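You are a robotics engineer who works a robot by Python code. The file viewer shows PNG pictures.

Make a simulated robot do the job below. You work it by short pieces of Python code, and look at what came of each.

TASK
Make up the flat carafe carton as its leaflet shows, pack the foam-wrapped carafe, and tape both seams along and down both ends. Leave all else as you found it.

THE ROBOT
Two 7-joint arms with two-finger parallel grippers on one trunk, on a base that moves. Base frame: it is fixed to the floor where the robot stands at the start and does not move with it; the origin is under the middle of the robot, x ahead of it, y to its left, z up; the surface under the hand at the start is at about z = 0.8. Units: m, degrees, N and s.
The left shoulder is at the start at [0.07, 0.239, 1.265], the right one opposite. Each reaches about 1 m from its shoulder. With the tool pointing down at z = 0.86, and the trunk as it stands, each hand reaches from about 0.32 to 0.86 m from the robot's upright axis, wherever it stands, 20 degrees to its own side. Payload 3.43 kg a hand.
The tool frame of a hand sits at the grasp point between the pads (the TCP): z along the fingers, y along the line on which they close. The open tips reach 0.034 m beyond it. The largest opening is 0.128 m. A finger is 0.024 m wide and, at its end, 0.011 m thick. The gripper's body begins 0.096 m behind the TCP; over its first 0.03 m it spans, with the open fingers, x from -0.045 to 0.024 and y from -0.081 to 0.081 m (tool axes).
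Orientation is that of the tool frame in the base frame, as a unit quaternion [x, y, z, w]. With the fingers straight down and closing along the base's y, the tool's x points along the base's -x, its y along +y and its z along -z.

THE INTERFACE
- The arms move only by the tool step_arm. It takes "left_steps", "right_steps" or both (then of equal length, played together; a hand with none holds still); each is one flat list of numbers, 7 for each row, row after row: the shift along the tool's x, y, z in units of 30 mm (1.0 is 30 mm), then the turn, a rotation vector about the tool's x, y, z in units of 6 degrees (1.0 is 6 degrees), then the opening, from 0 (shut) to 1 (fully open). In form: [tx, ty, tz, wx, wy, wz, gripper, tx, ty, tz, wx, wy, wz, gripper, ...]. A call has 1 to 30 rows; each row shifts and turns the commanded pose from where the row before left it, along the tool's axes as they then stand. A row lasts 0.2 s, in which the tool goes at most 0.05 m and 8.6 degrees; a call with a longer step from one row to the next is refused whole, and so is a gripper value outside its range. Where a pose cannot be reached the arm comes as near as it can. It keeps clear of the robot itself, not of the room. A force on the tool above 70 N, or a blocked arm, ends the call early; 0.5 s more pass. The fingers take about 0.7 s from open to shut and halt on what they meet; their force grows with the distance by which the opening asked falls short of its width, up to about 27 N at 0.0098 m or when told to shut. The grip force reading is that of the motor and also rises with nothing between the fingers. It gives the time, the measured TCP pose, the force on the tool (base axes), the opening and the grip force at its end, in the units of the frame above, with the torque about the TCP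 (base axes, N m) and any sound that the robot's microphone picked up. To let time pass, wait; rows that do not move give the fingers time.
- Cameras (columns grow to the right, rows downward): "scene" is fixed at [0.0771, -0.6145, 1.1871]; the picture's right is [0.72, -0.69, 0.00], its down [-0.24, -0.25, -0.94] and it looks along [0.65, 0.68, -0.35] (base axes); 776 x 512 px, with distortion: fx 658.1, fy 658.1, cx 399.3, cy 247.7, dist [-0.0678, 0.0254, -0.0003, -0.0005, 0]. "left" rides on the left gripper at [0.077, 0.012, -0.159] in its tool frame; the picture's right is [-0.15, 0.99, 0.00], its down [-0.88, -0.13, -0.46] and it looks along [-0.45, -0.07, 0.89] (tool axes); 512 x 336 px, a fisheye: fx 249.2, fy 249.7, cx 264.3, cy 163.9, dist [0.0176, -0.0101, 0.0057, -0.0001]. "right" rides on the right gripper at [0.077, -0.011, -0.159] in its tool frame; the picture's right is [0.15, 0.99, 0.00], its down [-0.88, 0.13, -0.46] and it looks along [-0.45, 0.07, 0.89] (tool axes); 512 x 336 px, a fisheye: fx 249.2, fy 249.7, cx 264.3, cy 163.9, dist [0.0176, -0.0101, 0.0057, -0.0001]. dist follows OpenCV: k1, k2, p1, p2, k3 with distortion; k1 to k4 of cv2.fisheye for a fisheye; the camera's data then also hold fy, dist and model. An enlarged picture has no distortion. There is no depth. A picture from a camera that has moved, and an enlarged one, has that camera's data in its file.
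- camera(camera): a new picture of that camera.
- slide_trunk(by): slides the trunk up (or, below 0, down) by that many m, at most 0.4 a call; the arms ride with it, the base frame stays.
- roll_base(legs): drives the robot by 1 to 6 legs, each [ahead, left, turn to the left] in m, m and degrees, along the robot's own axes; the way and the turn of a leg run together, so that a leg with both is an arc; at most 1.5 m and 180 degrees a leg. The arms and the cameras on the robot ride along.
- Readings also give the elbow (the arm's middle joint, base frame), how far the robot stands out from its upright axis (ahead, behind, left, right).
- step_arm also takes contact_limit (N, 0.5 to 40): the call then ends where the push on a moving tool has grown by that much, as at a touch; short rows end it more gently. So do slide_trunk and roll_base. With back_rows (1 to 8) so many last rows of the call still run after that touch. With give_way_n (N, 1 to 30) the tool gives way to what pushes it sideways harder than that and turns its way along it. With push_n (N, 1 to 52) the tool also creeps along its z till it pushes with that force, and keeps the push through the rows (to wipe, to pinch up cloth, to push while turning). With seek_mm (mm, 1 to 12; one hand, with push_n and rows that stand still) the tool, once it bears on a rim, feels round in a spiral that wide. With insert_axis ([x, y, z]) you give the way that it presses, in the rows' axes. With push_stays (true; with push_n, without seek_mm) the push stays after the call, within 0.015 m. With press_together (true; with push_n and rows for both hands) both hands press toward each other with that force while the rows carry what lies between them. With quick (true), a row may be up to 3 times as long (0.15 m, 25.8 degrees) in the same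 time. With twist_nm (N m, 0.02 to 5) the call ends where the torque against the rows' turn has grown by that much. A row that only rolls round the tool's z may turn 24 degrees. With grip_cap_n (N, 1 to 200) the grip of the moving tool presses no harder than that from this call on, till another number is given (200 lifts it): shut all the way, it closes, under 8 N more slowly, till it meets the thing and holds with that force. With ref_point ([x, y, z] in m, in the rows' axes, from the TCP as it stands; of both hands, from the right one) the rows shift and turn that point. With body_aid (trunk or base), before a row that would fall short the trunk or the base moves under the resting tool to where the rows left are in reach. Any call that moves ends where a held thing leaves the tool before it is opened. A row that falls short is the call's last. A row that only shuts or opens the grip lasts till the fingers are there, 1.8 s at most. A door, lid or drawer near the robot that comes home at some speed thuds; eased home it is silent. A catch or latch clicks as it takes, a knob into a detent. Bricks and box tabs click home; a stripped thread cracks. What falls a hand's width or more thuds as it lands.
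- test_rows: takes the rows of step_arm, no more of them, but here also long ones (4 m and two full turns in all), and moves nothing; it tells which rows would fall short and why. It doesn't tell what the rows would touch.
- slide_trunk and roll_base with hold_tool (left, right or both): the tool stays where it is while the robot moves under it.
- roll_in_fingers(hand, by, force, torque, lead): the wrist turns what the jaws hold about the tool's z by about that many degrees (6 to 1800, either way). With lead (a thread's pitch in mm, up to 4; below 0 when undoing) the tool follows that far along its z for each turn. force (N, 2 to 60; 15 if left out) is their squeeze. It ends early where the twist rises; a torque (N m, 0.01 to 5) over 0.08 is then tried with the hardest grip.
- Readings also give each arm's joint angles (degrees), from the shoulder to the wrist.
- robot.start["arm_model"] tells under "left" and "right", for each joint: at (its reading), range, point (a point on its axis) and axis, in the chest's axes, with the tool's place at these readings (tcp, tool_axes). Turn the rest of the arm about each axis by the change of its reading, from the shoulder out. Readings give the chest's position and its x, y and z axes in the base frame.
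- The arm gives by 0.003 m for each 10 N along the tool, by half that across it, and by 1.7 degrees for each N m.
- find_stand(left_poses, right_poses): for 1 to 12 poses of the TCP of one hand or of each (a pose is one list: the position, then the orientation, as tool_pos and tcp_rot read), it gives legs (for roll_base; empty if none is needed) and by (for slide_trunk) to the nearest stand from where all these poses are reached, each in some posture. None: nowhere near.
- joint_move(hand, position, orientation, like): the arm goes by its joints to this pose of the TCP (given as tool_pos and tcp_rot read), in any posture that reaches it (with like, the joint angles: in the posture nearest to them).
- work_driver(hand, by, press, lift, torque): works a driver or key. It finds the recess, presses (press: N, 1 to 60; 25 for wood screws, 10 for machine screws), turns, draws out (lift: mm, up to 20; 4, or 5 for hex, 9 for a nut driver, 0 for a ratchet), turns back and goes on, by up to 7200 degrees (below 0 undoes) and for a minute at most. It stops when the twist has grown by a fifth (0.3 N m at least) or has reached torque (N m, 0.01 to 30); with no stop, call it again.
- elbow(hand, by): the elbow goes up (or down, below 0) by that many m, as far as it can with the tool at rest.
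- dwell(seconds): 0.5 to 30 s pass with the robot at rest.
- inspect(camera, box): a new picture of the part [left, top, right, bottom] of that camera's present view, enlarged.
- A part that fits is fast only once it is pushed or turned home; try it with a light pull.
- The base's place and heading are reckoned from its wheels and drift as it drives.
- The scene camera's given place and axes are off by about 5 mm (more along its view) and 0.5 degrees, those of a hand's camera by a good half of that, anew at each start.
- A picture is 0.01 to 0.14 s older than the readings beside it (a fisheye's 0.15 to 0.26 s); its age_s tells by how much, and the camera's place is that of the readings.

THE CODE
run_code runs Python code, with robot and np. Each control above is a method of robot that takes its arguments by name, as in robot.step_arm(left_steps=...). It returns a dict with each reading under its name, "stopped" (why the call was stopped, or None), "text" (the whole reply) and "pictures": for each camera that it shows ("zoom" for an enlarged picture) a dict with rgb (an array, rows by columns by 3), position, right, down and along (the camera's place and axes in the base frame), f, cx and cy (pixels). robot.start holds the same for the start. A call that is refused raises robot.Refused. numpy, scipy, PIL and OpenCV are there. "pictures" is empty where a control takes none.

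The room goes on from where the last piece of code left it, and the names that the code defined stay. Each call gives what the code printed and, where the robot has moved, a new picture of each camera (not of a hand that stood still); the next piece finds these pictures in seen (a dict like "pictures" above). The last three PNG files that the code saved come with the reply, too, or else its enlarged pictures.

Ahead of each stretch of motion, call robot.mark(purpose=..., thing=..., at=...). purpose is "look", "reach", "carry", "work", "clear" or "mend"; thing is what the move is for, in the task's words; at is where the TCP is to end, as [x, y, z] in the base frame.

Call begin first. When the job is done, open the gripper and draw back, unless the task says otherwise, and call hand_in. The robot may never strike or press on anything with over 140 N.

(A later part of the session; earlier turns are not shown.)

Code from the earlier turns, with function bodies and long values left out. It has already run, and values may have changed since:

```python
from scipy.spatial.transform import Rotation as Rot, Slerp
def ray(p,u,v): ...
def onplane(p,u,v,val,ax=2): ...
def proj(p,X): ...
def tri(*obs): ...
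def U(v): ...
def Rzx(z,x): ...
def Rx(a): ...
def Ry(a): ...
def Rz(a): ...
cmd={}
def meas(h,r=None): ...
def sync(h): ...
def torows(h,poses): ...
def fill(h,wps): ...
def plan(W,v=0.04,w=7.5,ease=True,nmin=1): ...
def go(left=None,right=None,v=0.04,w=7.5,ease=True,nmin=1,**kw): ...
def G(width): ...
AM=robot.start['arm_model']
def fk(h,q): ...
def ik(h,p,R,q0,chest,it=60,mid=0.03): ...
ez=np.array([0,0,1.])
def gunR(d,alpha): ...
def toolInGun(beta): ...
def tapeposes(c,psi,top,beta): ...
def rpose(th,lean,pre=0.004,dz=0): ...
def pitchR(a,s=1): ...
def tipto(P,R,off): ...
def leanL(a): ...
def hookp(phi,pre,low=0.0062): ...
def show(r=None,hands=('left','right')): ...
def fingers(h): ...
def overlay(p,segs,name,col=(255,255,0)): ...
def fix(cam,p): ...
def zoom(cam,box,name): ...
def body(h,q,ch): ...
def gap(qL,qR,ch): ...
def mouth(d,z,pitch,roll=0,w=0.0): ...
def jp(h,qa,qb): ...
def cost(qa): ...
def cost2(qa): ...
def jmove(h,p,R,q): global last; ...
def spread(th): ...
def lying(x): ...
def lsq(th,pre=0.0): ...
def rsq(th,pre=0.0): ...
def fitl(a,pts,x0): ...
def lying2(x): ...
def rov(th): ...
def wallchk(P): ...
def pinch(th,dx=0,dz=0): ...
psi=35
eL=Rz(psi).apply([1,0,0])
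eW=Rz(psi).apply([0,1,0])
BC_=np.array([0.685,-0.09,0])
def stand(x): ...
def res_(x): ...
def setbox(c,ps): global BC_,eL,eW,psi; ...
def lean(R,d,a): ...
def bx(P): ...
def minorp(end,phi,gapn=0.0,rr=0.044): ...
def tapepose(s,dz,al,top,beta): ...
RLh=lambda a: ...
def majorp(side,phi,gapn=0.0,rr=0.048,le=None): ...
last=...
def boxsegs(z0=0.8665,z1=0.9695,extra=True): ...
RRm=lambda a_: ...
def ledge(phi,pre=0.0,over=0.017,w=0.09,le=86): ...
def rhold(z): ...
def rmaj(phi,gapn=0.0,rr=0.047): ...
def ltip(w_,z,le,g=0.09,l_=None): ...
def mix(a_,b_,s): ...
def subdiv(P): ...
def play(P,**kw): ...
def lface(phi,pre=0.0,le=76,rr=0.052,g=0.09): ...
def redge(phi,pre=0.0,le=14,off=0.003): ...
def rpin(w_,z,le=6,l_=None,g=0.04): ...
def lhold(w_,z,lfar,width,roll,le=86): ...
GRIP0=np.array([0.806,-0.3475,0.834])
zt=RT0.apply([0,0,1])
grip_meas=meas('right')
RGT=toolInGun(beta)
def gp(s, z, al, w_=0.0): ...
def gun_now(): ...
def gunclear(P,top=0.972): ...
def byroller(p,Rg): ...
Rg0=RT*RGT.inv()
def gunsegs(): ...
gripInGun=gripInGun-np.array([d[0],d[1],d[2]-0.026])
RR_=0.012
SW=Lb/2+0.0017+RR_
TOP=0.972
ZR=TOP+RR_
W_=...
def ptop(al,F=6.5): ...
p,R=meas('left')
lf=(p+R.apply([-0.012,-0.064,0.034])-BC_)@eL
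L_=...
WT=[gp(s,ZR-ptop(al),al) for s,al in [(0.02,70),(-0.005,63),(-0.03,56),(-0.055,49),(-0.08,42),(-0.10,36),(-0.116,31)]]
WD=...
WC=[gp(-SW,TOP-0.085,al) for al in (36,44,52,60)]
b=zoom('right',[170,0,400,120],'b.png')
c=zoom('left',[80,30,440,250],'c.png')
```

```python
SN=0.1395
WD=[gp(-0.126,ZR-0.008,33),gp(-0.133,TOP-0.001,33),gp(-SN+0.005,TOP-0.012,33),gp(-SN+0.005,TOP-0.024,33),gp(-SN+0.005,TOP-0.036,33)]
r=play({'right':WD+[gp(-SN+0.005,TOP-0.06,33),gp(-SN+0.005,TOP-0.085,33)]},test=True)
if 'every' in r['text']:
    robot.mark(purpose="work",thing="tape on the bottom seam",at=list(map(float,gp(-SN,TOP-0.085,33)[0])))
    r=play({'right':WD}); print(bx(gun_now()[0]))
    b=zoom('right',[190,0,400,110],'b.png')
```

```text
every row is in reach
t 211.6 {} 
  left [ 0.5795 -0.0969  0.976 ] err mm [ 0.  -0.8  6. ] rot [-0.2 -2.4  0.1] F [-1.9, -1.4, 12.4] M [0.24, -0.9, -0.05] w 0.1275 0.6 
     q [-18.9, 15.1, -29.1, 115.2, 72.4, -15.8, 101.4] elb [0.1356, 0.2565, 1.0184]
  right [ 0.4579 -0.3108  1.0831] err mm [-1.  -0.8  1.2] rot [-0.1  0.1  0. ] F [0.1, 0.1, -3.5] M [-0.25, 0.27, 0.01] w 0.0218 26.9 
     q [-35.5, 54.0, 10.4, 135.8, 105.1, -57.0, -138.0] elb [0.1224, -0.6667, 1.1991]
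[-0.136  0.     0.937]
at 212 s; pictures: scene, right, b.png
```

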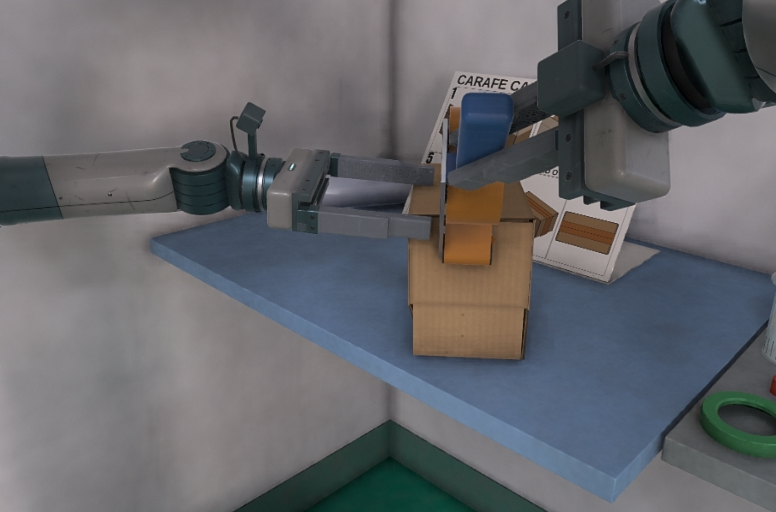

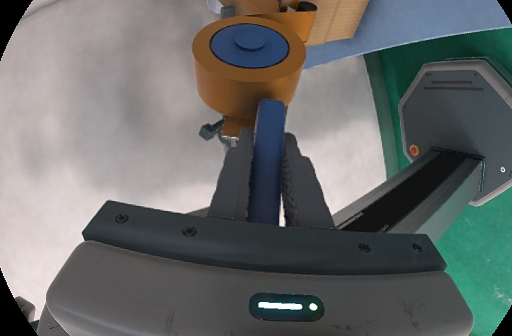

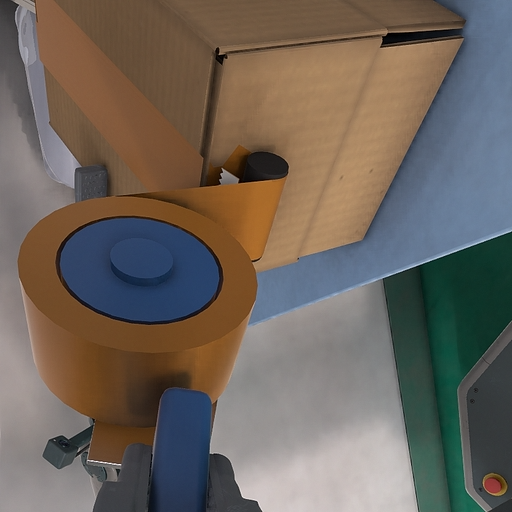

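```python
b=zoom('right',[255,0,325,45],'b.png')
c=zoom('left',[280,70,400,170],'c.png')
a=zoom('scene',[415,195,535,275],'a.png')
print(last['text'][-400:])
```

```text
54.0, 10.4, 135.8, 105.1, -57.0, -138.0]
right_elbow: [0.1224, -0.6667, 1.1991]
right joints allow a turn about the tool's z of: [350.0, -40.0]
trunk travel left (down, up): [-0.901, 0.039]
robot x, y, heading: [0.1734, -0.0792, -0.1]
stands out: [0.486, 0.299, 0.41, 0.679]
chest position: [0.1733, -0.08, 1.4212]
chest axes: [[1.0, -0.0024, 0.0002], [0.0024, 1.0, 0.0014], [-0.0002, -0.0014, 1.0]]
at 212 s; pictures: b.png, c.png, a.png
```

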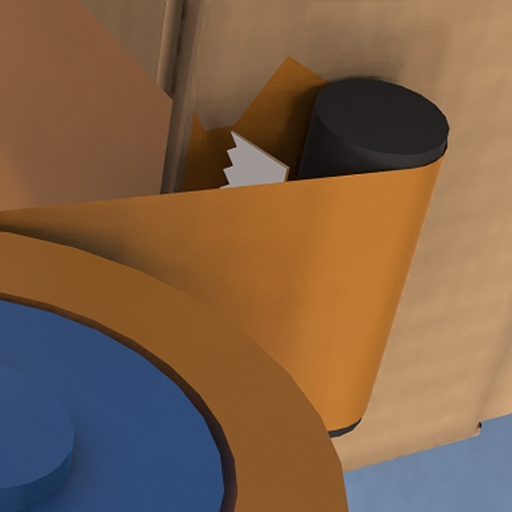

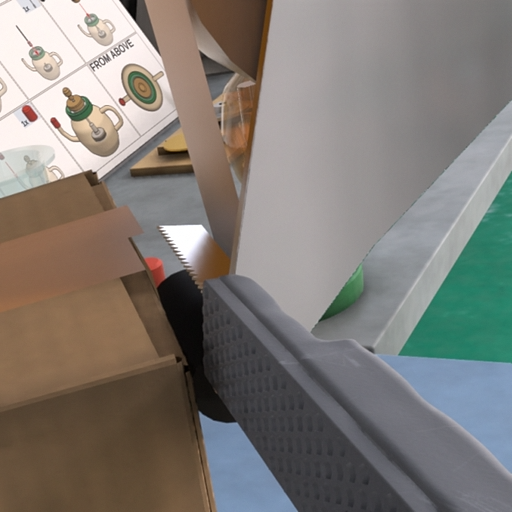

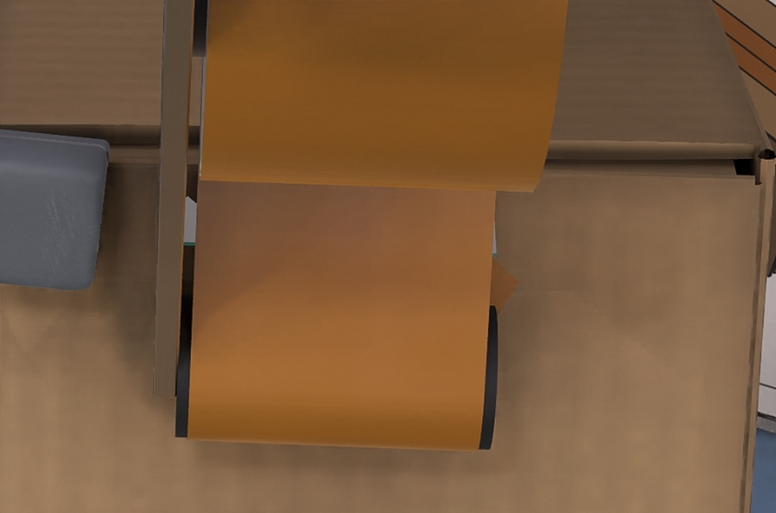

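```python
r=play({'right':[gp(-0.131,TOP-0.036,33),gp(-0.127,TOP-0.038,33)]}); print(bx(gun_now()[0]))
b=zoom('right',[255,0,325,45],'b.png')
```

```text
t 212.5 {'heard': 'rip'} 
  left [ 0.58   -0.0967  0.976 ] err mm [ 0.5 -0.6  6. ] rot [-0.1 -2.3  0.2] F [0.4, -0.8, 12.1] M [0.24, -0.89, 0.0] w 0.1278 0.4 
     q [-18.9, 15.1, -29.0, 115.2, 72.4, -15.8, 101.4] elb [0.1356, 0.2565, 1.0184]
  right [ 0.4613 -0.3069  1.08  ] err mm [-3.2 -1.8  0.1] rot [-0.5  1.   0.1] F [-3.2, -3.8, -4.0] M [-0.71, 0.74, -0.03] w 0.0219 27.1 
     q [-33.6, 54.4, 8.4, 135.7, 103.9, -56.8, -136.1] elb [0.1333, -0.6679, 1.1976]
[-0.133  0.002  0.931]
at 212 s; pictures: scene, right, b.png
```

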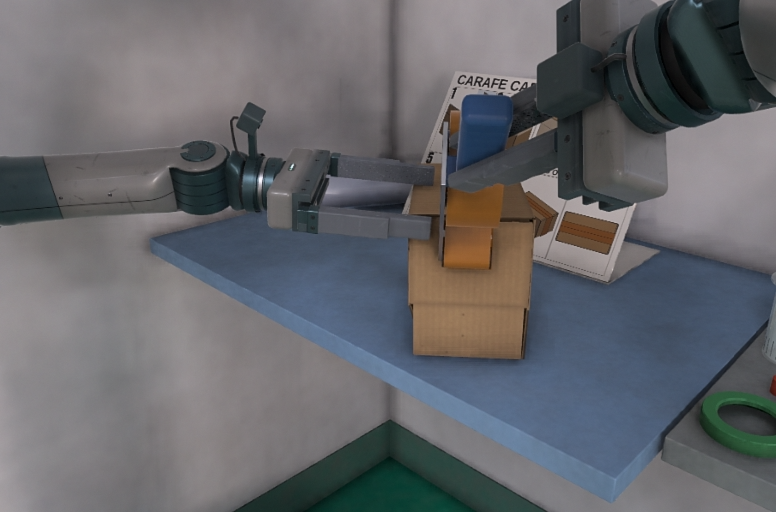

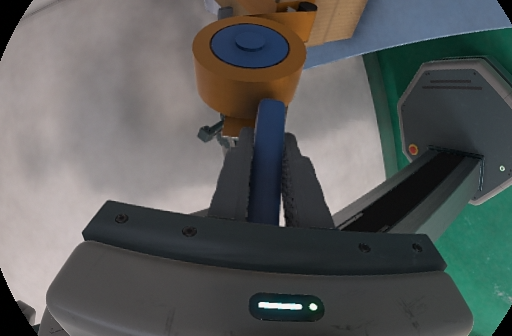

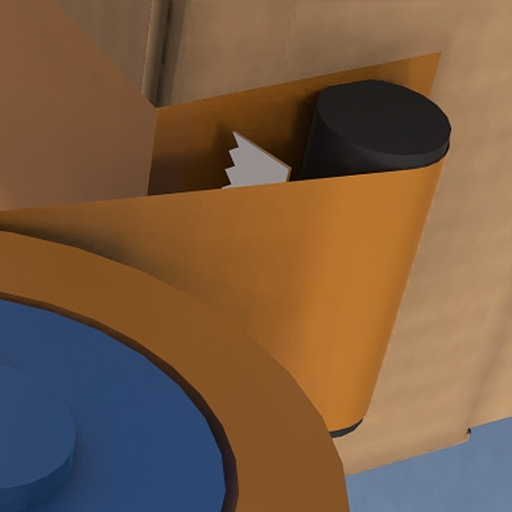

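```python
r=play({'right':[gp(-0.127,TOP-d,33) for d in (0.046,0.056,0.063,0.067)]}); print(bx(gun_now()[0]))
robot.mark(purpose="work",thing="cut the tape",at=list(map(float,gp(-0.129,TOP-0.067,50)[0])))
r=play({'right':[gp(-0.128,TOP-0.067,al) for al in (37,42,46,50)]}); print(bx(gun_now()[0]))
b=zoom('right',[235,0,345,70],'b.png')
```

```text
t 213.7 {} 
  left [ 0.5796 -0.0968  0.9754] err mm [ 0.1 -0.7  5.4] rot [-0.1 -2.3  0.2] F [-0.3, -0.4, 12.8] M [0.25, -0.85, -0.02] w 0.1278 0.9 
     q [-18.8, 15.1, -29.0, 115.1, 72.4, -15.8, 101.5] elb [0.1356, 0.2565, 1.0184]
  right [ 0.4612 -0.3084  1.05  ] err mm [-3.3 -3.3 -0.9] rot [-0.5  1.   0.2] F [-3.5, -4.2, -4.5] M [-0.69, 0.76, 0.05] w 0.0219 27.1 
     q [-32.7, 52.1, 5.2, 132.2, 102.6, -57.4, -139.9] elb [0.1276, -0.6568, 1.1845]
[-0.134  0.001  0.901]
t 215.0 {} 
  left [ 0.5811 -0.0945  0.9759] err mm [1.6 1.6 5.9] rot [-0.1 -2.5  0.4] F [3.1, 1.5, 11.3] M [0.27, -0.89, 0.04] w 0.1279 1.4 
     q [-18.9, 15.0, -28.9, 115.1, 72.3, -15.7, 101.4] elb [0.1321, 0.2547, 1.0149]
  right [ 0.4983 -0.2756  1.0934] err mm [-2.8 -3.   0.4] rot [-0.5  0.8 -0.4] F [-4.0, -2.9, -3.8] M [-0.63, 0.65, -0.08] w 0.0218 26.8 
     q [-6.4, 58.2, -11.0, 139.1, 91.0, -65.6, -101.4] elb [0.2482, -0.6785, 1.1886]
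[-0.135 -0.001  0.904]
at 215 s; pictures: scene, right, b.png
```

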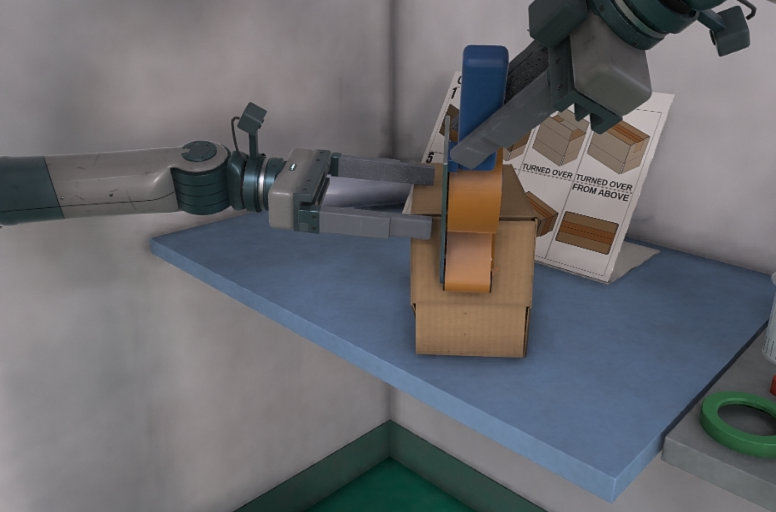

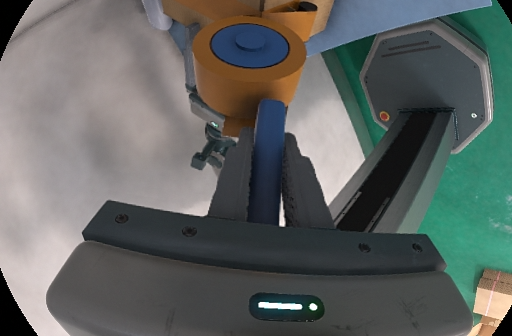

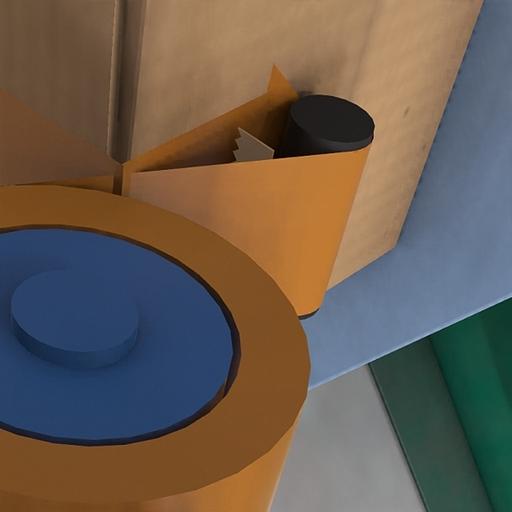

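```python
b=zoom('right',[265,0,325,40],'b.png')
c=zoom('left',[230,40,420,220],'c.png')
a=zoom('scene',[410,200,560,310],'a.png')
```

```text
at 215 s; pictures: b.png, c.png, a.png
```

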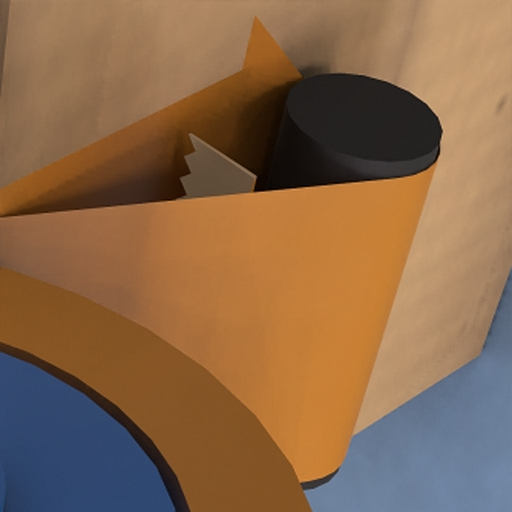

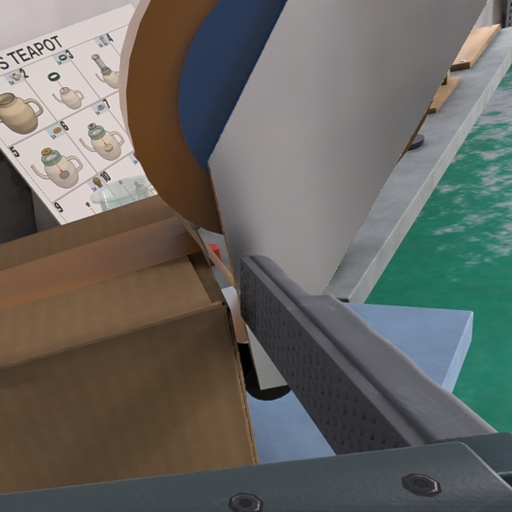

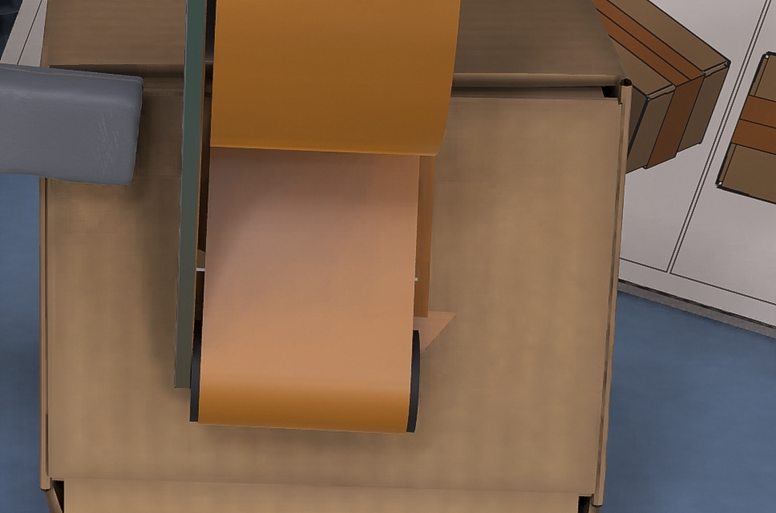

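```python
BL_=np.array([-0.0086,0.026,0])
def gb(s,z,al,w_=0.0):
    Rg=gunR(-eL,al); p=BC_+ez*z+eL*s+eW*w_-Rg.apply(BL_)
    return (p+Rg.apply(gripInGun),Rg*RGT,0.0)
p,Rg=gun_now(); bt=bx(p+Rg.apply(BL_)); print(bt)
r=play({'right':[gb(bt[0]+0.003,bt[2]-0.0008*i,al) for i,al in enumerate((54,60,66))]}); print(bx(gun_now()[0]))
b=zoom('right',[235,0,345,70],'b.png')
a=zoom('scene',[410,200,560,310],'a.png')
```

```text
[-0.12  -0.001  0.927]
t 216.2 {} 
  left [ 0.5826 -0.0938  0.9769] err mm [3.1 2.3 6.9] rot [ 0.  -2.5  0.9] F [3.7, 4.2, 12.9] M [0.24, -0.87, 0.26] w 0.1279 1.0 
     q [-19.0, 14.8, -28.7, 115.1, 72.0, -15.6, 101.6] elb [0.1351, 0.2539, 1.0196]
  right [ 0.5325 -0.2466  1.1239] err mm [-3.8 -5.3  4.2] rot [-1.   1.2 -0.1] F [-7.1, -8.4, 2.3] M [-0.88, 0.82, -0.1] w 0.0221 27.0 
     q [22.0, 50.5, -26.9, 136.5, 91.7, -85.4, -76.1] elb [0.3741, -0.6366, 1.1694]
[-0.149 -0.001  0.91 ]
at 216 s; pictures: scene, right, b.png, a.png
```

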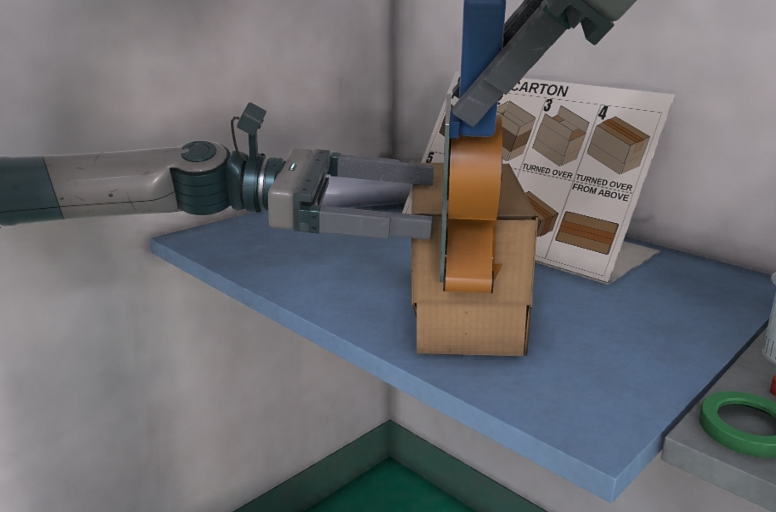

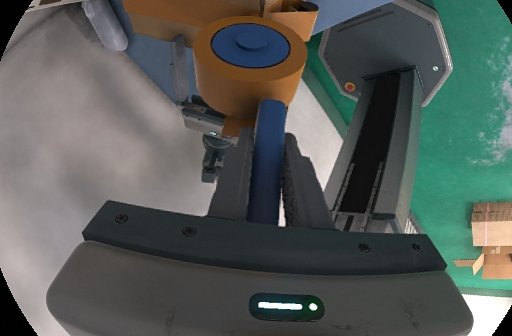

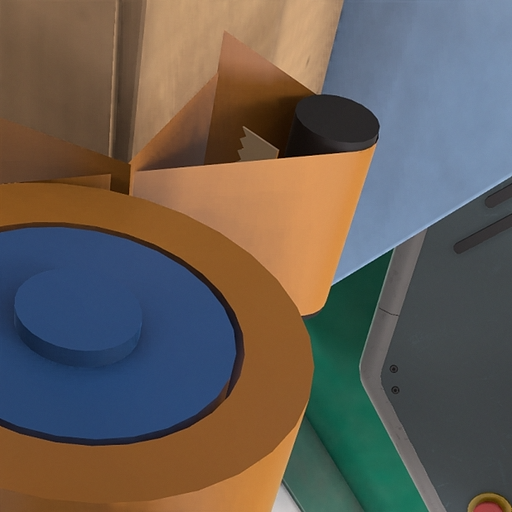

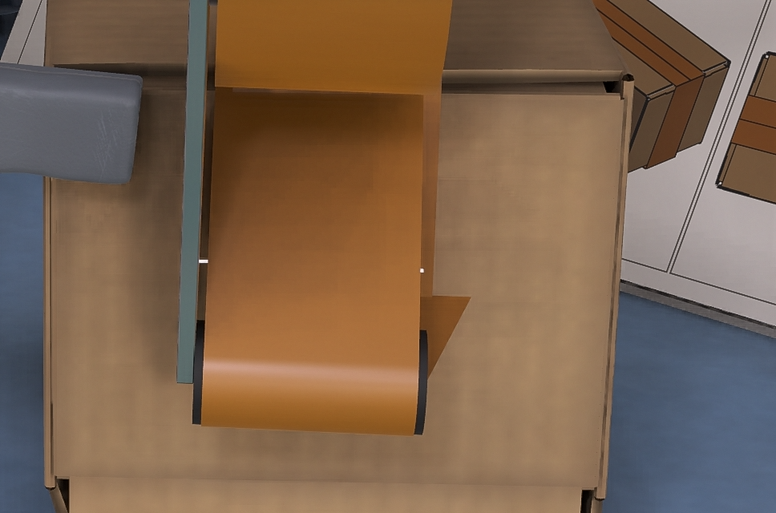

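```python
b=zoom('right',[170,0,350,120],'b.png'); overlay(b,gunsegs()+boxsegs(0.867,0.9705,False),'b.png')
c=zoom('left',[200,0,420,230],'c.png'); overlay(c,gunsegs(),'c.png')
a=zoom('left',[270,90,380,210],'a.png')
```

```text
at 216 s; pictures: b.png, c.png, a.png
```

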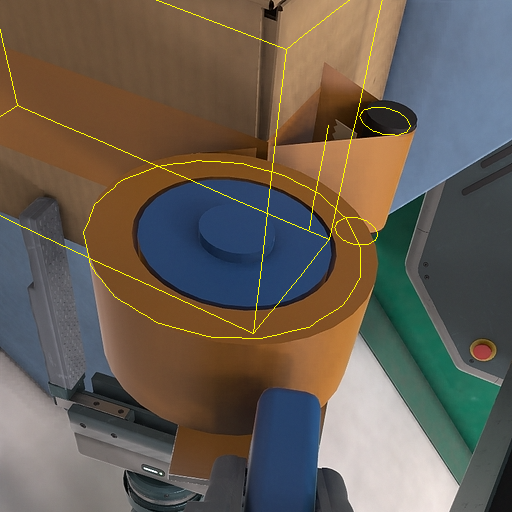

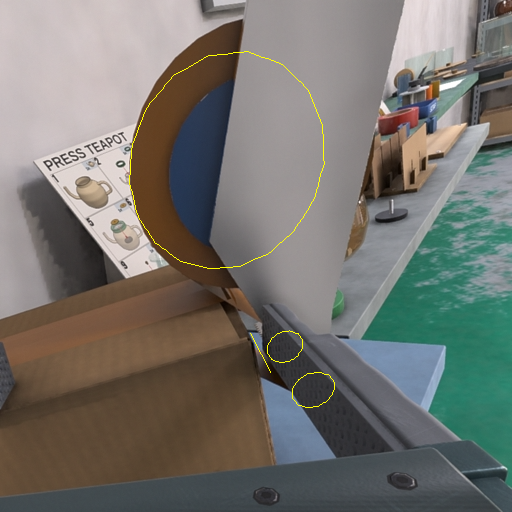

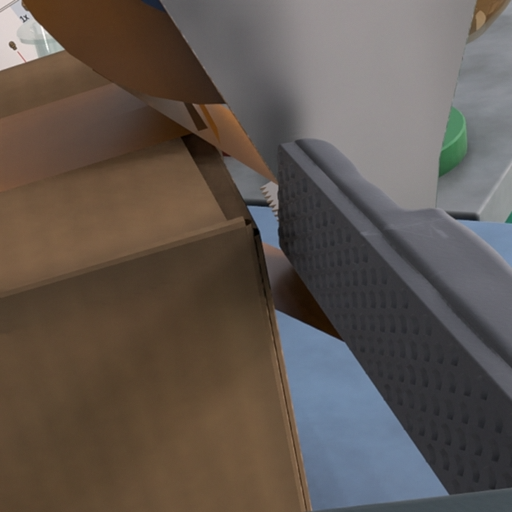

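```python
r=play({'right':[gp(s,0.908,66) for s in (-0.153,-0.165,-0.178,-0.19)]}); print(bx(gun_now()[0]))
b=zoom('right',[190,0,345,100],'b.png')
c=zoom('left',[260,40,460,230],'c.png')
```

```text
t 218.4 {} 
  left [ 0.5826 -0.0939  0.977 ] err mm [3.1 2.2 7. ] rot [-0.1 -2.5  0.8] F [1.2, 2.8, 11.8] M [0.26, -0.9, 0.13] w 0.1279 1.0 
     q [-19.0, 14.8, -28.8, 115.2, 72.0, -15.6, 101.5] elb [0.1351, 0.2539, 1.0196]
  right [ 0.4971 -0.2746  1.121 ] err mm [0.3 1.8 0.3] rot [0.3 0.1 0.1] F [-0.7, 0.3, -3.6] M [-0.21, 0.16, 0.03] w 0.0215 26.9 
     q [12.2, 58.3, -20.9, 140.7, 94.1, -79.3, -81.4] elb [0.3199, -0.6752, 1.2007]
[-0.188  0.002  0.908]
at 218 s; pictures: scene, right, b.png, c.png
```

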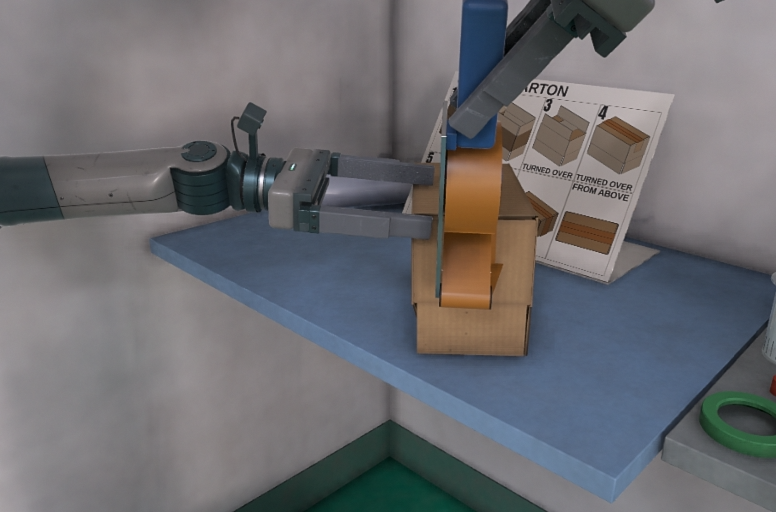

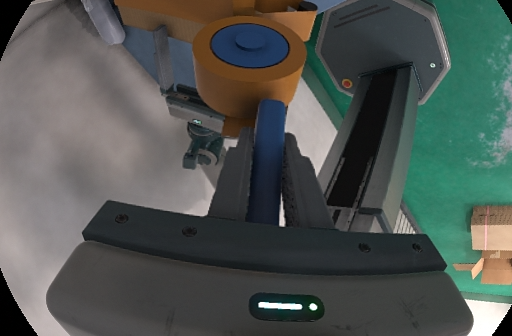

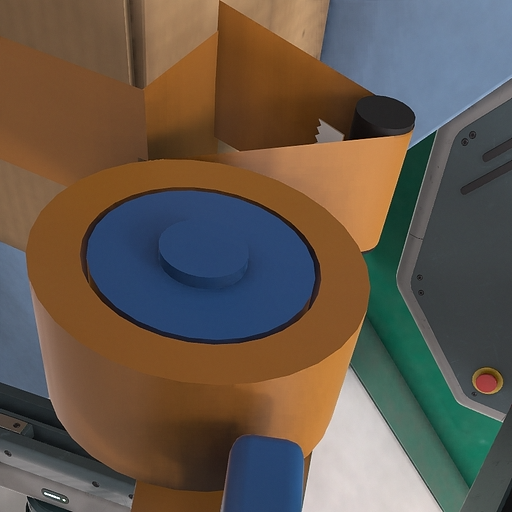

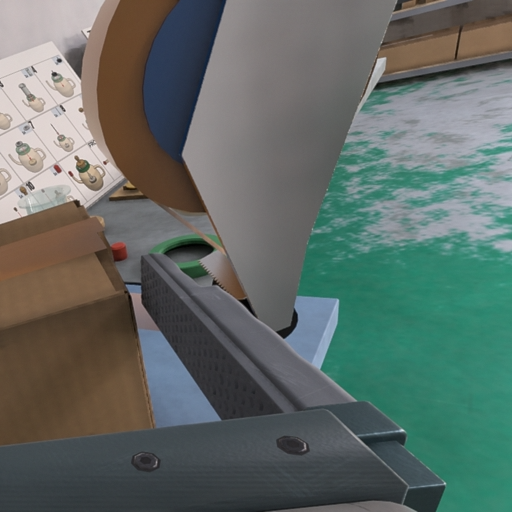

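```python
WT=[gp(-0.225,0.885,82),gp(-0.27,0.865,100),gp(-0.29,0.855,120)]
r=go(right=WT,test=True)
if 'every' in r['text']:
    robot.mark(purpose="work",thing="cut the tape",at=list(map(float,WT[-1][0])))
    r=go(right=WT[:1],v=0.02,w=5); print(bx(gun_now()[0]))
    b=zoom('right',[170,0,345,100],'b.png')
```

```text
every row is in reach
t 220.0 {'heard': 'snap'} 
  left [ 0.5826 -0.0939  0.977 ] err mm [3.1 2.2 7. ] rot [-0.  -2.4  0.8] F [3.4, 2.4, 13.2] M [0.25, -0.89, 0.12] w 0.1279 1.3 
     q [-19.0, 14.9, -28.9, 115.2, 72.1, -15.6, 101.4] elb [0.1359, 0.2588, 1.0177]
  right [ 0.5154 -0.2594  1.1065] err mm [-0.8 -0.3  0.6] rot [ 0.4 -0.2  0.1] F [0.8, -0.5, -4.7] M [-0.09, 0.06, 0.01] w 0.0215 26.6 
     q [27.0, 49.6, -33.1, 134.1, 94.3, -94.0, -67.3] elb [0.3986, -0.6298, 1.176]
[-0.224  0.001  0.886]
at 220 s; pictures: scene, right, b.png
```

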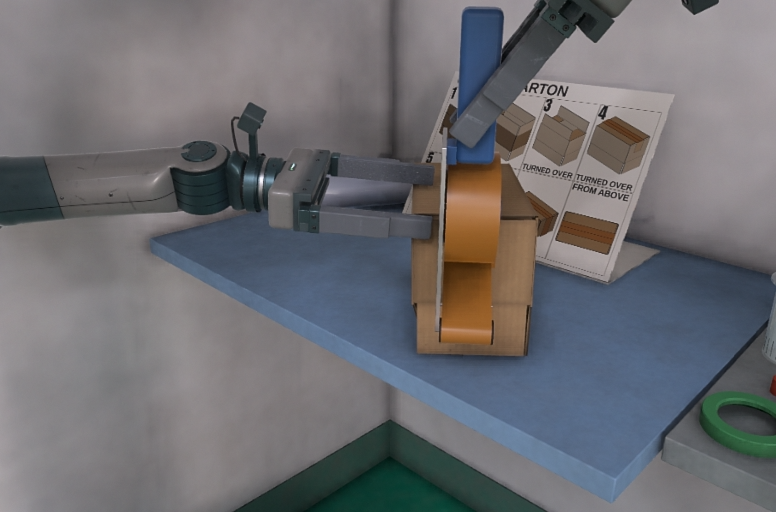

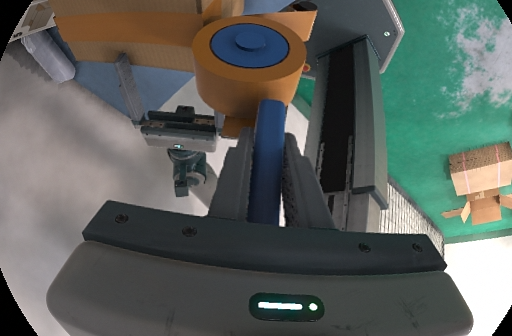

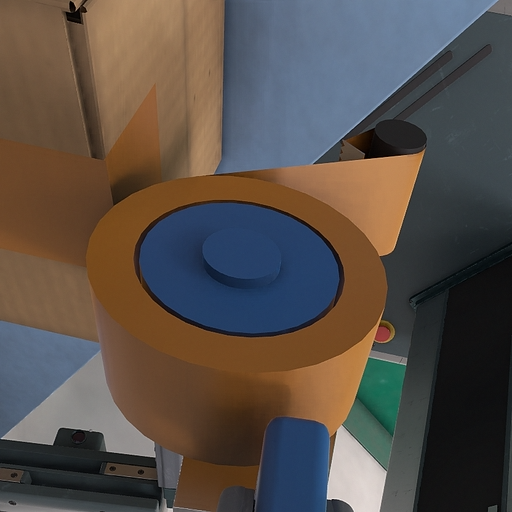

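```python
hull=np.array([[-.108+.055*np.cos(t),.061+.055*np.sin(t),a_] for t in np.radians(range(0,360,20)) for a_ in (-.031,.028)]+[[.0125*np.cos(t),.0125*np.sin(t),a_] for t in np.radians(range(0,360,45)) for a_ in (-.031,.028)])
setbox(BC_+eL*0.008,41.6)
pT,RT=grip_meas; rolH=pT-Rg0.apply(gripInGun)
sl=Slerp([0,1],Rot.concatenate([gunR(-eL,82),Rg0]))
WR=[byroller([0.62,-0.335,0.93],sl(0.3)),byroller([0.86,-0.335,0.93],sl(0.72)),byroller(rolH+np.array([-0.012,0,0.035]),Rg0),byroller(rolH+ez*0.005,Rg0)]
Pp=plan({'right':WR},v=0.035,w=6.5); print(gunclear(Pp['right']))
print('min y',min((p-(R*RGT.inv()).apply(gripInGun)+(R*RGT.inv()).apply(hull))[:,1].min() for p,R,g in Pp['right']))
r=play(Pp,test=True)
if 'every' in r['text']:
    robot.mark(purpose="carry",thing="tape gun",at=list(map(float,pT)))
    play(Pp)
    play({'right':[(pT+ez*0.002,RT,0),(pT,RT,0)]})
```

```text
[[0.371 0.367 0.359 0.342 0.322 0.302 0.274 0.239 0.2   0.161 0.134 0.117
  0.116 0.103 0.076 0.057 0.044 0.041 0.04  0.04 ]
 [0.016 0.022 0.026 0.031 0.028 0.03  0.017 0.025 0.031 0.036 0.038 0.055
  0.071 0.091 0.112 0.132 0.15  0.163 0.171 0.174]
 [0.876 0.883 0.889 0.895 0.902 0.909 0.912 0.911 0.907 0.903 0.899 0.897
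  0.892 0.884 0.874 0.863 0.851 0.838 0.816 0.803]]
min y -0.36568605442100954
right hand would fall short: row 5, 6, 7 (row 5: joint 4 at its end (1 is at the shoulder); short by 0.003 m and 3.0 degrees; another posture of the arm reaches the last pose; with body_aid the robot looks for a place from which the rows are in reach)
at 220 s; pictures: scene
```

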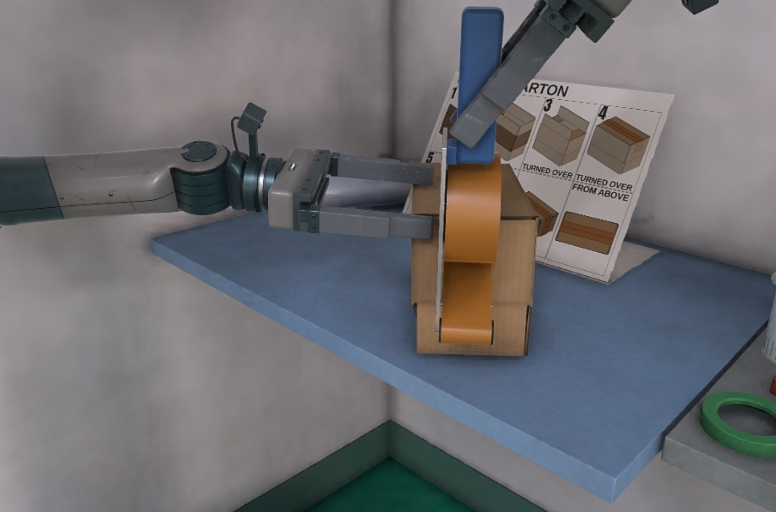

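```python
print(cmd)
print(Rg0, rolH, grip_meas)
p=robot.camera(camera='scene')['pictures']['scene']
from PIL import Image
Image.fromarray(p['rgb']).save('s.png')
```

```text
{'left': (array([ 0.5795, -0.0961,  0.97  ]), Rotation.from_matrix(array([[-0.0277, -0.7414,  0.6705],
                            [-0.1644, -0.6582, -0.7346],
                            [ 0.986 , -0.1305, -0.1036]])), 1.0), 'right': (array([ 0.5162, -0.2591,  1.1059]), Rotation.from_matrix(array([[ 0.6036, -0.7405, -0.2956],
                            [-0.5596, -0.6575,  0.5046],
                            [-0.568 , -0.1392, -0.8112]])), np.float64(0.0))}
Rotation.from_matrix(array([[ 0.975 , -0.2223, -0.005 ],
                            [ 0.2223,  0.975 , -0.0014],
                            [ 0.0052,  0.0002,  1.    ]])) [ 1.0289 -0.3307  0.8294] (array([ 0.8087, -0.348 ,  0.8346]), Rotation.from_matrix(array([[ 0.5551,  0.2223,  0.8015],
                            [ 0.1264, -0.975 ,  0.1829],
                            [ 0.8221, -0.0002, -0.5693]])))
at 220 s; pictures: s.png
```

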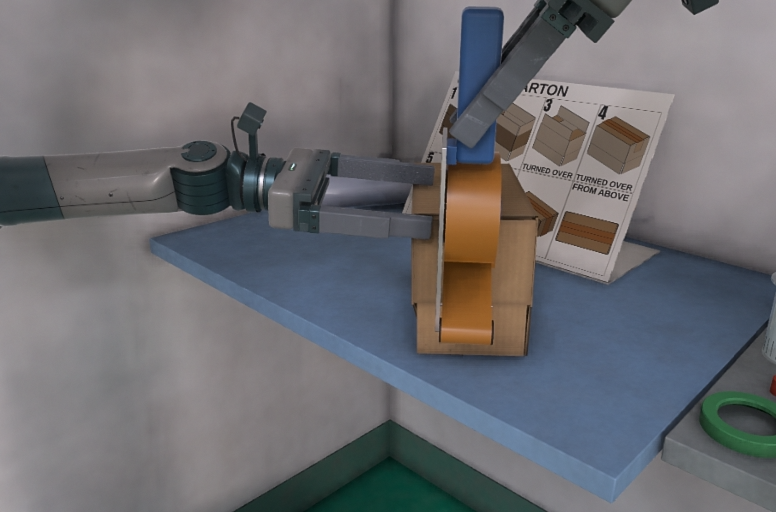

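```python
from scipy.spatial.transform import Slerp
sl=Slerp([0,1],Rot.concatenate([gunR(-eL,82),Rg0]))
pT,RT=grip_meas
print(gun_now())
for t in [0,0.15,0.3,0.5,0.72,1]:
    print(t, sl(t).apply(gripInGun), (sl(t)*RGT).apply([0,0,1]))
```

```text
(array([ 0.511 , -0.2541,  0.8856]), Rotation.from_matrix(array([[ 0.1075,  0.7392,  0.6648],
                            [ 0.0991,  0.6574, -0.747 ],
                            [-0.9892,  0.1462, -0.0026]])))
0 [ 0.0052 -0.0039  0.2209] [-0.2956  0.5046 -0.8112]
0.15 [-0.045   0.0138  0.2159] [-0.1501  0.4025 -0.903 ]
0.3 [-0.0942  0.025   0.1983] [ 0.0218  0.3114 -0.95  ]
0.5 [-0.1524  0.0286  0.1575] [ 0.2707  0.2181 -0.9376]
0.72 [-0.1985  0.0173  0.0955] [ 0.5364  0.1648 -0.8277]
1 [-0.2202 -0.0173  0.0052] [ 0.8015  0.1829 -0.5693]
at 220 s; pictures: none, as the robot has not moved
```

```python
WR=[byroller([0.66,-0.325,0.885],sl(0.2)),byroller([0.88,-0.335,0.89],sl(0.68)),byroller(rolH+[-0.012,0,0.03],Rg0),byroller(rolH+ez*0.005,Rg0)]
P=plan({'right':WR},v=0.04,w=7.5)
print(len(P['right'])); print(gunclear(P['right']))
r=play(P,test=True)
```

```text
16
[[0.355 0.319 0.278 0.235 0.198 0.164 0.142 0.128 0.117 0.116 0.093 0.065
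  0.051 0.044 0.04  0.04 ]
 [0.008 0.004 0.006 0.022 0.034 0.037 0.041 0.05  0.06  0.072 0.09  0.113
  0.138 0.159 0.17  0.174]
 [0.871 0.868 0.865 0.864 0.863 0.861 0.859 0.858 0.857 0.857 0.856 0.85
  0.842 0.833 0.817 0.803]]
every row is in reach
at 220 s; pictures: scene
```

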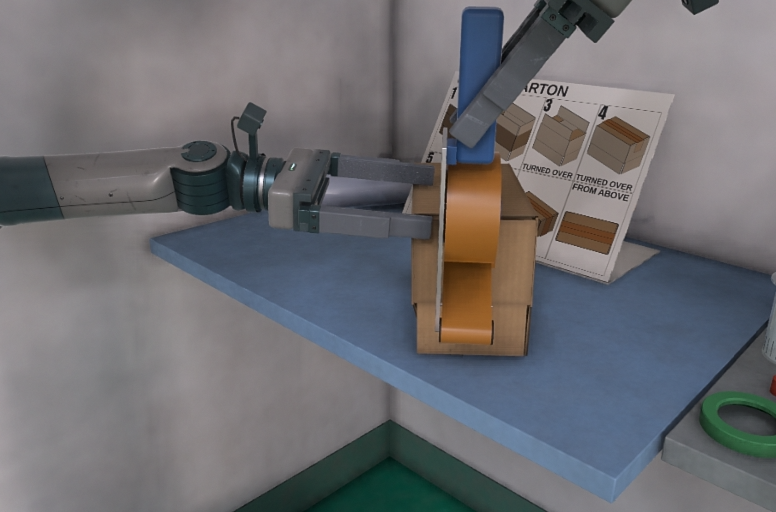

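```python
WR=[byroller([0.575,-0.325,0.885],sl(0.06)),byroller([0.70,-0.335,0.885],sl(0.27)),byroller([0.88,-0.335,0.89],sl(0.68)),byroller(rolH+[-0.012,0,0.03],Rg0),(pT+ez*0.006,RT,0)]
P=plan({'right':WR},v=0.04,w=7.5)
P['right']+= [(pT+ez*0.002,RT,0),(pT,RT,0)]
c=gunclear(P['right']); print(len(P['right'])); print(c)
r=play(P,test=True)
if 'every row is in reach' in r['text'] and c[1].min()>0.007:
    robot.mark(purpose='carry',thing='tape gun',at=list(map(float,pT)))
    r=play(P)
```

```text
19
[[0.361 0.339 0.311 0.28  0.237 0.2   0.166 0.144 0.129 0.118 0.116 0.095
  0.067 0.05  0.044 0.04  0.04  0.04  0.04 ]
 [0.018 0.024 0.012 0.011 0.021 0.033 0.037 0.042 0.051 0.061 0.072 0.088
  0.111 0.137 0.158 0.17  0.174 0.174 0.174]
 [0.872 0.871 0.869 0.866 0.863 0.861 0.86  0.859 0.858 0.857 0.857 0.856
  0.85  0.842 0.833 0.818 0.804 0.8   0.798]]
every row is in reach
t 224.2 {} 
  left [ 0.5825 -0.094   0.977 ] err mm [3.  2.1 7. ] rot [-0.  -2.4  0.6] F [1.7, 3.0, 13.5] M [0.21, -0.9, 0.1] w 0.1279 0.8 
     q [-19.0, 14.9, -28.9, 115.3, 72.0, -15.7, 101.5] elb [0.1359, 0.2588, 1.0177]
  right [ 0.8088 -0.3463  0.8358] err mm [0.1 1.7 1.2] rot [ 0.   0.2 -0.1] F [0.4, 0.0, -3.6] M [-0.12, 0.19, -0.05] w 0.0215 26.7 
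     q [15.1, 38.3, -48.1, 89.7, -6.4, -28.6, -124.8] elb [0.357, -0.5641, 1.0869]
at 224 s; pictures: scene, right
```

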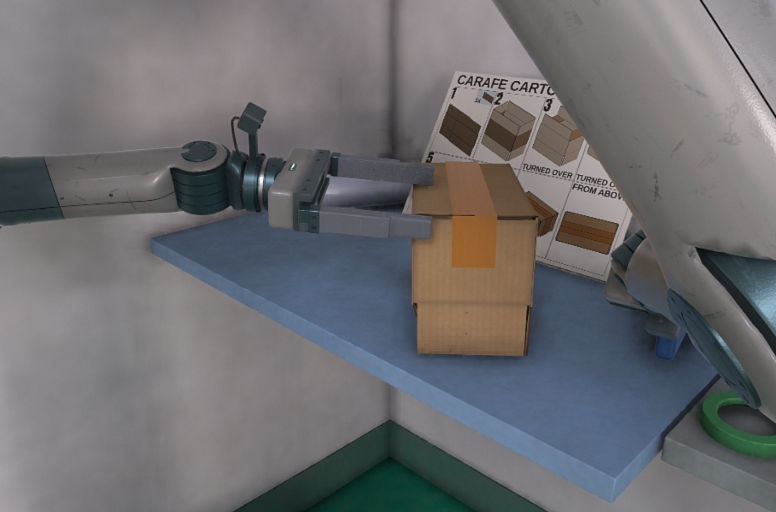

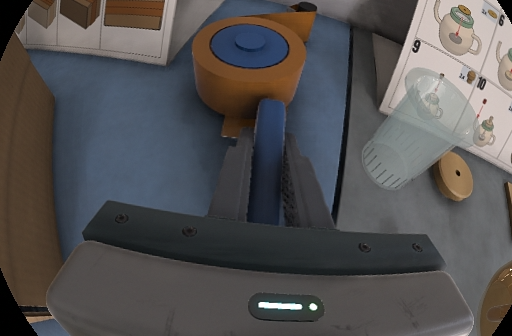

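```python
SPR=0.055
def press(C,th,hw,aL=65,aR=30,ps=None,spr=None):
    spr=SPR if spr is None else spr
    Y=Rz(0 if ps is None else ps-psi); w=Y.apply(eW)
    T=Y*Rot.from_rotvec(eW*np.radians(th-90))
    RL=T*RLh(aL); RR=T*RRm(aR); C=np.array(C,float)
    return {'left':(tipto(C+w*hw,RL,[0.012,0,0.034]),RL,G(spr)),'right':(tipto(C-w*hw,RR,[-0.012,0,0.034]),RR,G(spr))}
C0=BC_+eL*0.03+ez*0.918
chest=np.array(last['chest']['position']) if 'chest' in last else None
print([k for k in last.keys()])
```

```text
['stopped', 'text', 'time_s', 'left_tool_pos', 'left_tcp_rot', 'left_force', 'left_wrist_torque', 'left_grip_width', 'left_gripper_force', 'left_joint angles', 'left_elbow', 'right_tool_pos', 'right_tcp_rot', 'right_force', 'right_wrist_torque', 'right_grip_width', 'right_gripper_force', 'right_joint angles', 'right_elbow', "right joints allow a turn about the tool's z of", 'trunk travel left (down, up)', 'robot x, y, heading', 'stands out', 'chest position', 'chest axes', 'pictures']
at 224 s; pictures: none, as the robot has not moved
```

```python
chest=np.array(last['chest position']); print(chest, last['trunk travel left (down, up)'])
for h in ('left','right'):
    print(h, np.array(AM[h]['range']).T)
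    q=np.array(last[h+'_joint angles'])
    for th,z in [(0,0.918),(0,0.95),(30,0.965),(60,0.96),(90,0.92),(90,0.894),(90,0.853)]:
        C=C0.copy();C[2]=z
        p,R,g=press(C,th,0.067)[h]
        q,e,el=ik(h,p,R,q,chest); print(th,z,q.round(0),round(e,4),el.round(2))
pz=zoom('scene',[380,140,600,380],'z.png')
overlay(pz,boxsegs(),'z.png')
```

```text
[ 0.1741 -0.0775  1.4217] [-0.901, 0.039]
left [[ -66.  -23. -147.    2. -164. -115. -172.]
 [ 170.  147.  147.  144.  164.  115.  172.]]
0 0.918 [-17.  15. -30. 101.  43.  14.  52.] 0.0 [0.14 0.26 1.01]
0 0.95 [-19.  14. -27. 107.  51.   8.  42.] 0.0 [0.13 0.25 1.02]
30 0.965 [-23.   3. -14. 119.  32. -22.  82.] 0.0 [0.1  0.18 1.01]
60 0.96 [-19.   4. -10. 122.  36. -42. 110.] 0.0 [0.13 0.18 1.01]
90 0.92 [-15.   6.  -7. 114.  52. -52. 127.] 0.0 [0.16 0.21 1.  ]
90 0.894 [-15.   7.  -8. 110.  55. -48. 123.] 0.0 [0.16 0.21 1.  ]
90 0.853 [-14.  10. -11. 103.  60. -41. 118.] 0.0 [0.17 0.23 1.  ]
right [[ -66.  -23. -147.    2. -164. -115. -172.]
 [ 170.  147.  147.  144.  164.  115.  172.]]
0 0.918 [ 34.  35. -76.  68.   4.  46. -51.] 0.0 [ 0.45 -0.54  1.12]
0 0.95 [ 28.  36. -63.  75. -12.  42. -39.] 0.0 [ 0.43 -0.55  1.11]
30 0.965 [ 50.  45. -86.  93. -45.  21.  22.] 0.0 [ 0.49 -0.6   1.22]
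60 0.96 [ 61.  39. -86.  90. -80.  46.  77.] 0.0 [ 0.55 -0.56  1.25]
90 0.92 [ 66.  23. -91.  67. -76.  72.  86.] 0.0 [ 0.61 -0.45  1.26]
90 0.894 [ 63.  21. -90.  64. -77.  72.  84.] 0.0 [ 0.61 -0.44  1.24]
90 0.853 [ 60.  19. -89.  57. -78.  71.  79.] 0.0 [ 0.6  -0.42  1.22]
at 224 s; pictures: z.png
```

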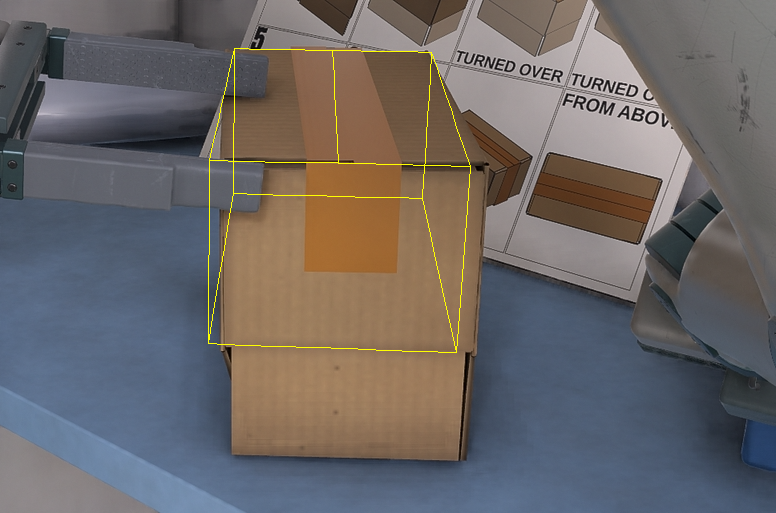

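```python
r=play({'right':[(pT-ez*0.002,RT,0)]},quiet=True)
print(np.round(last['right_force'],1), meas('right')[0])
grip_meas2=meas('right')[:2]
setbox(BC_-eW*0.0035,psi+1.6); C0=BC_+eL*0.03+ez*0.918
pre=press(C0,0,0.067+0.018)
robot.mark(purpose='clear',thing='tape gun',at=list(map(float,GRIP0-zt*0.03+ez*0.04)))
pl,Rl,gl=cmd['left']
r=play({'right':[(pT-ez*0.002,RT,G(0.055))]},quiet=True)
W={'left':[(pl+ez*0.02,Rl,gl),(pl+ez*0.02+eW*0.055+eL*0.01,Rl,gl*0.9),pre['left']],
   'right':[(pT-zt*0.012+ez*0.018,RT,G(0.055)),(GRIP0-zt*0.03+ez*0.045,RT,G(0.055)),pre['right']]}
P=plan(W,v=0.035)
def tipsbx(h,pose):
    p,R,g=pose; w=g*0.128
    return np.array([p+R.apply([x,s*(w/2+y),0.034]) for x in(-.012,.012) for s in(-1,1) for y in (0,.011)])
for a,b in zip(P['left'],P['right']):
    A=tipsbx('left',a);B=tipsbx('right',b)
    print(((A-BC_)@eW).min().round(3),A[:,2].min().round(3),((B-BC_)@eW).max().round(3),B[:,2].min().round(3))
r=play(P,test=True)
```

```text
[ 0.  -0.7  1.2] [ 0.809  -0.3463  0.8355]
0.042 0.957 -0.237 0.817
0.049 0.965 -0.231 0.841
0.092 0.966 -0.225 0.864
0.102 0.96 -0.22 0.866
0.109 0.953 -0.213 0.865
0.112 0.945 -0.205 0.864
0.115 0.938 -0.197 0.864
0.117 0.93 -0.187 0.863
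0.118 0.924 -0.177 0.864
0.118 0.917 -0.167 0.864
0.117 0.91 -0.156 0.865
0.115 0.904 -0.144 0.867
0.111 0.898 -0.131 0.869
0.105 0.892 -0.118 0.872
0.097 0.887 -0.104 0.875
0.089 0.882 -0.091 0.878
0.085 0.88 -0.085 0.88
every row is in reach
at 226 s; pictures: scene, right
```

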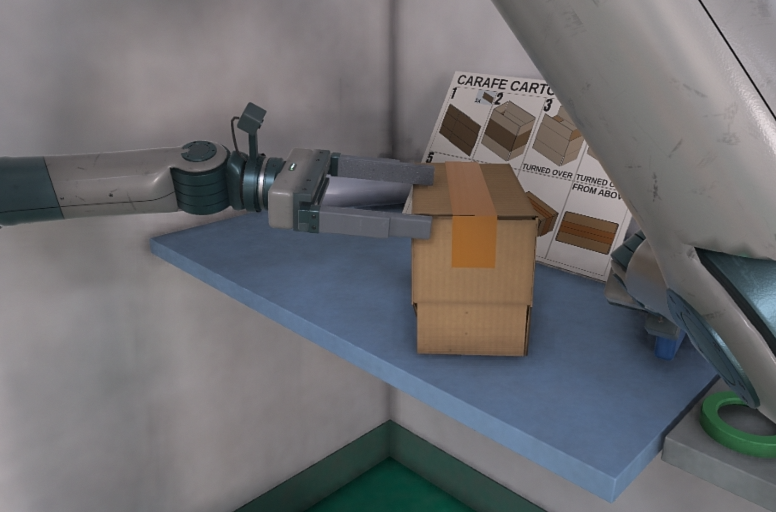

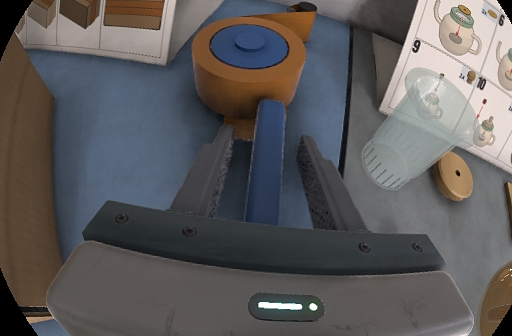

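```python
W={'left':[(pl+ez*0.022,Rl,gl),(pl+ez*0.024+eW*0.045,Rl,gl),pre['left']],
   'right':[(pT-zt*0.012+ez*0.022,RT,G(0.055)),(GRIP0-zt*0.03+ez*0.055,RT,G(0.055)),pre['right']]}
P=plan(W,v=0.028)
robot.mark(purpose='reach',thing='carton',at=list(map(float,pre['right'][0])))
r=play(P)
pz=zoom('scene',[360,140,620,380],'z.png')
overlay(pz,boxsegs(),'z.png')
```

```text
t 230.1 {} 
  left [0.6243 0.0024 0.9152] err mm [ 0.2 -0.7 -2.8] rot [-0.6 -0.7  0. ] F [0.3, 0.9, 0.2] M [0.01, 0.02, -0.03] w 0.0543 0.0 
     q [-21.0, 12.5, -25.7, 101.7, 27.2, 14.8, 65.3] elb [0.1221, 0.2373, 1.0174]
  right [ 0.7685 -0.1791  0.9183] err mm [-0.8  1.5  0.3] rot [ 0.4 -0.1  0. ] F [0.2, 0.1, 0.2] M [0.0, 0.01, 0.02] w 0.0547 0.0 
     q [55.3, 32.2, -118.9, 63.8, 44.4, 58.6, -71.8] elb [0.5433, -0.5233, 1.1947]
at 230 s; pictures: scene, right, left, z.png
```

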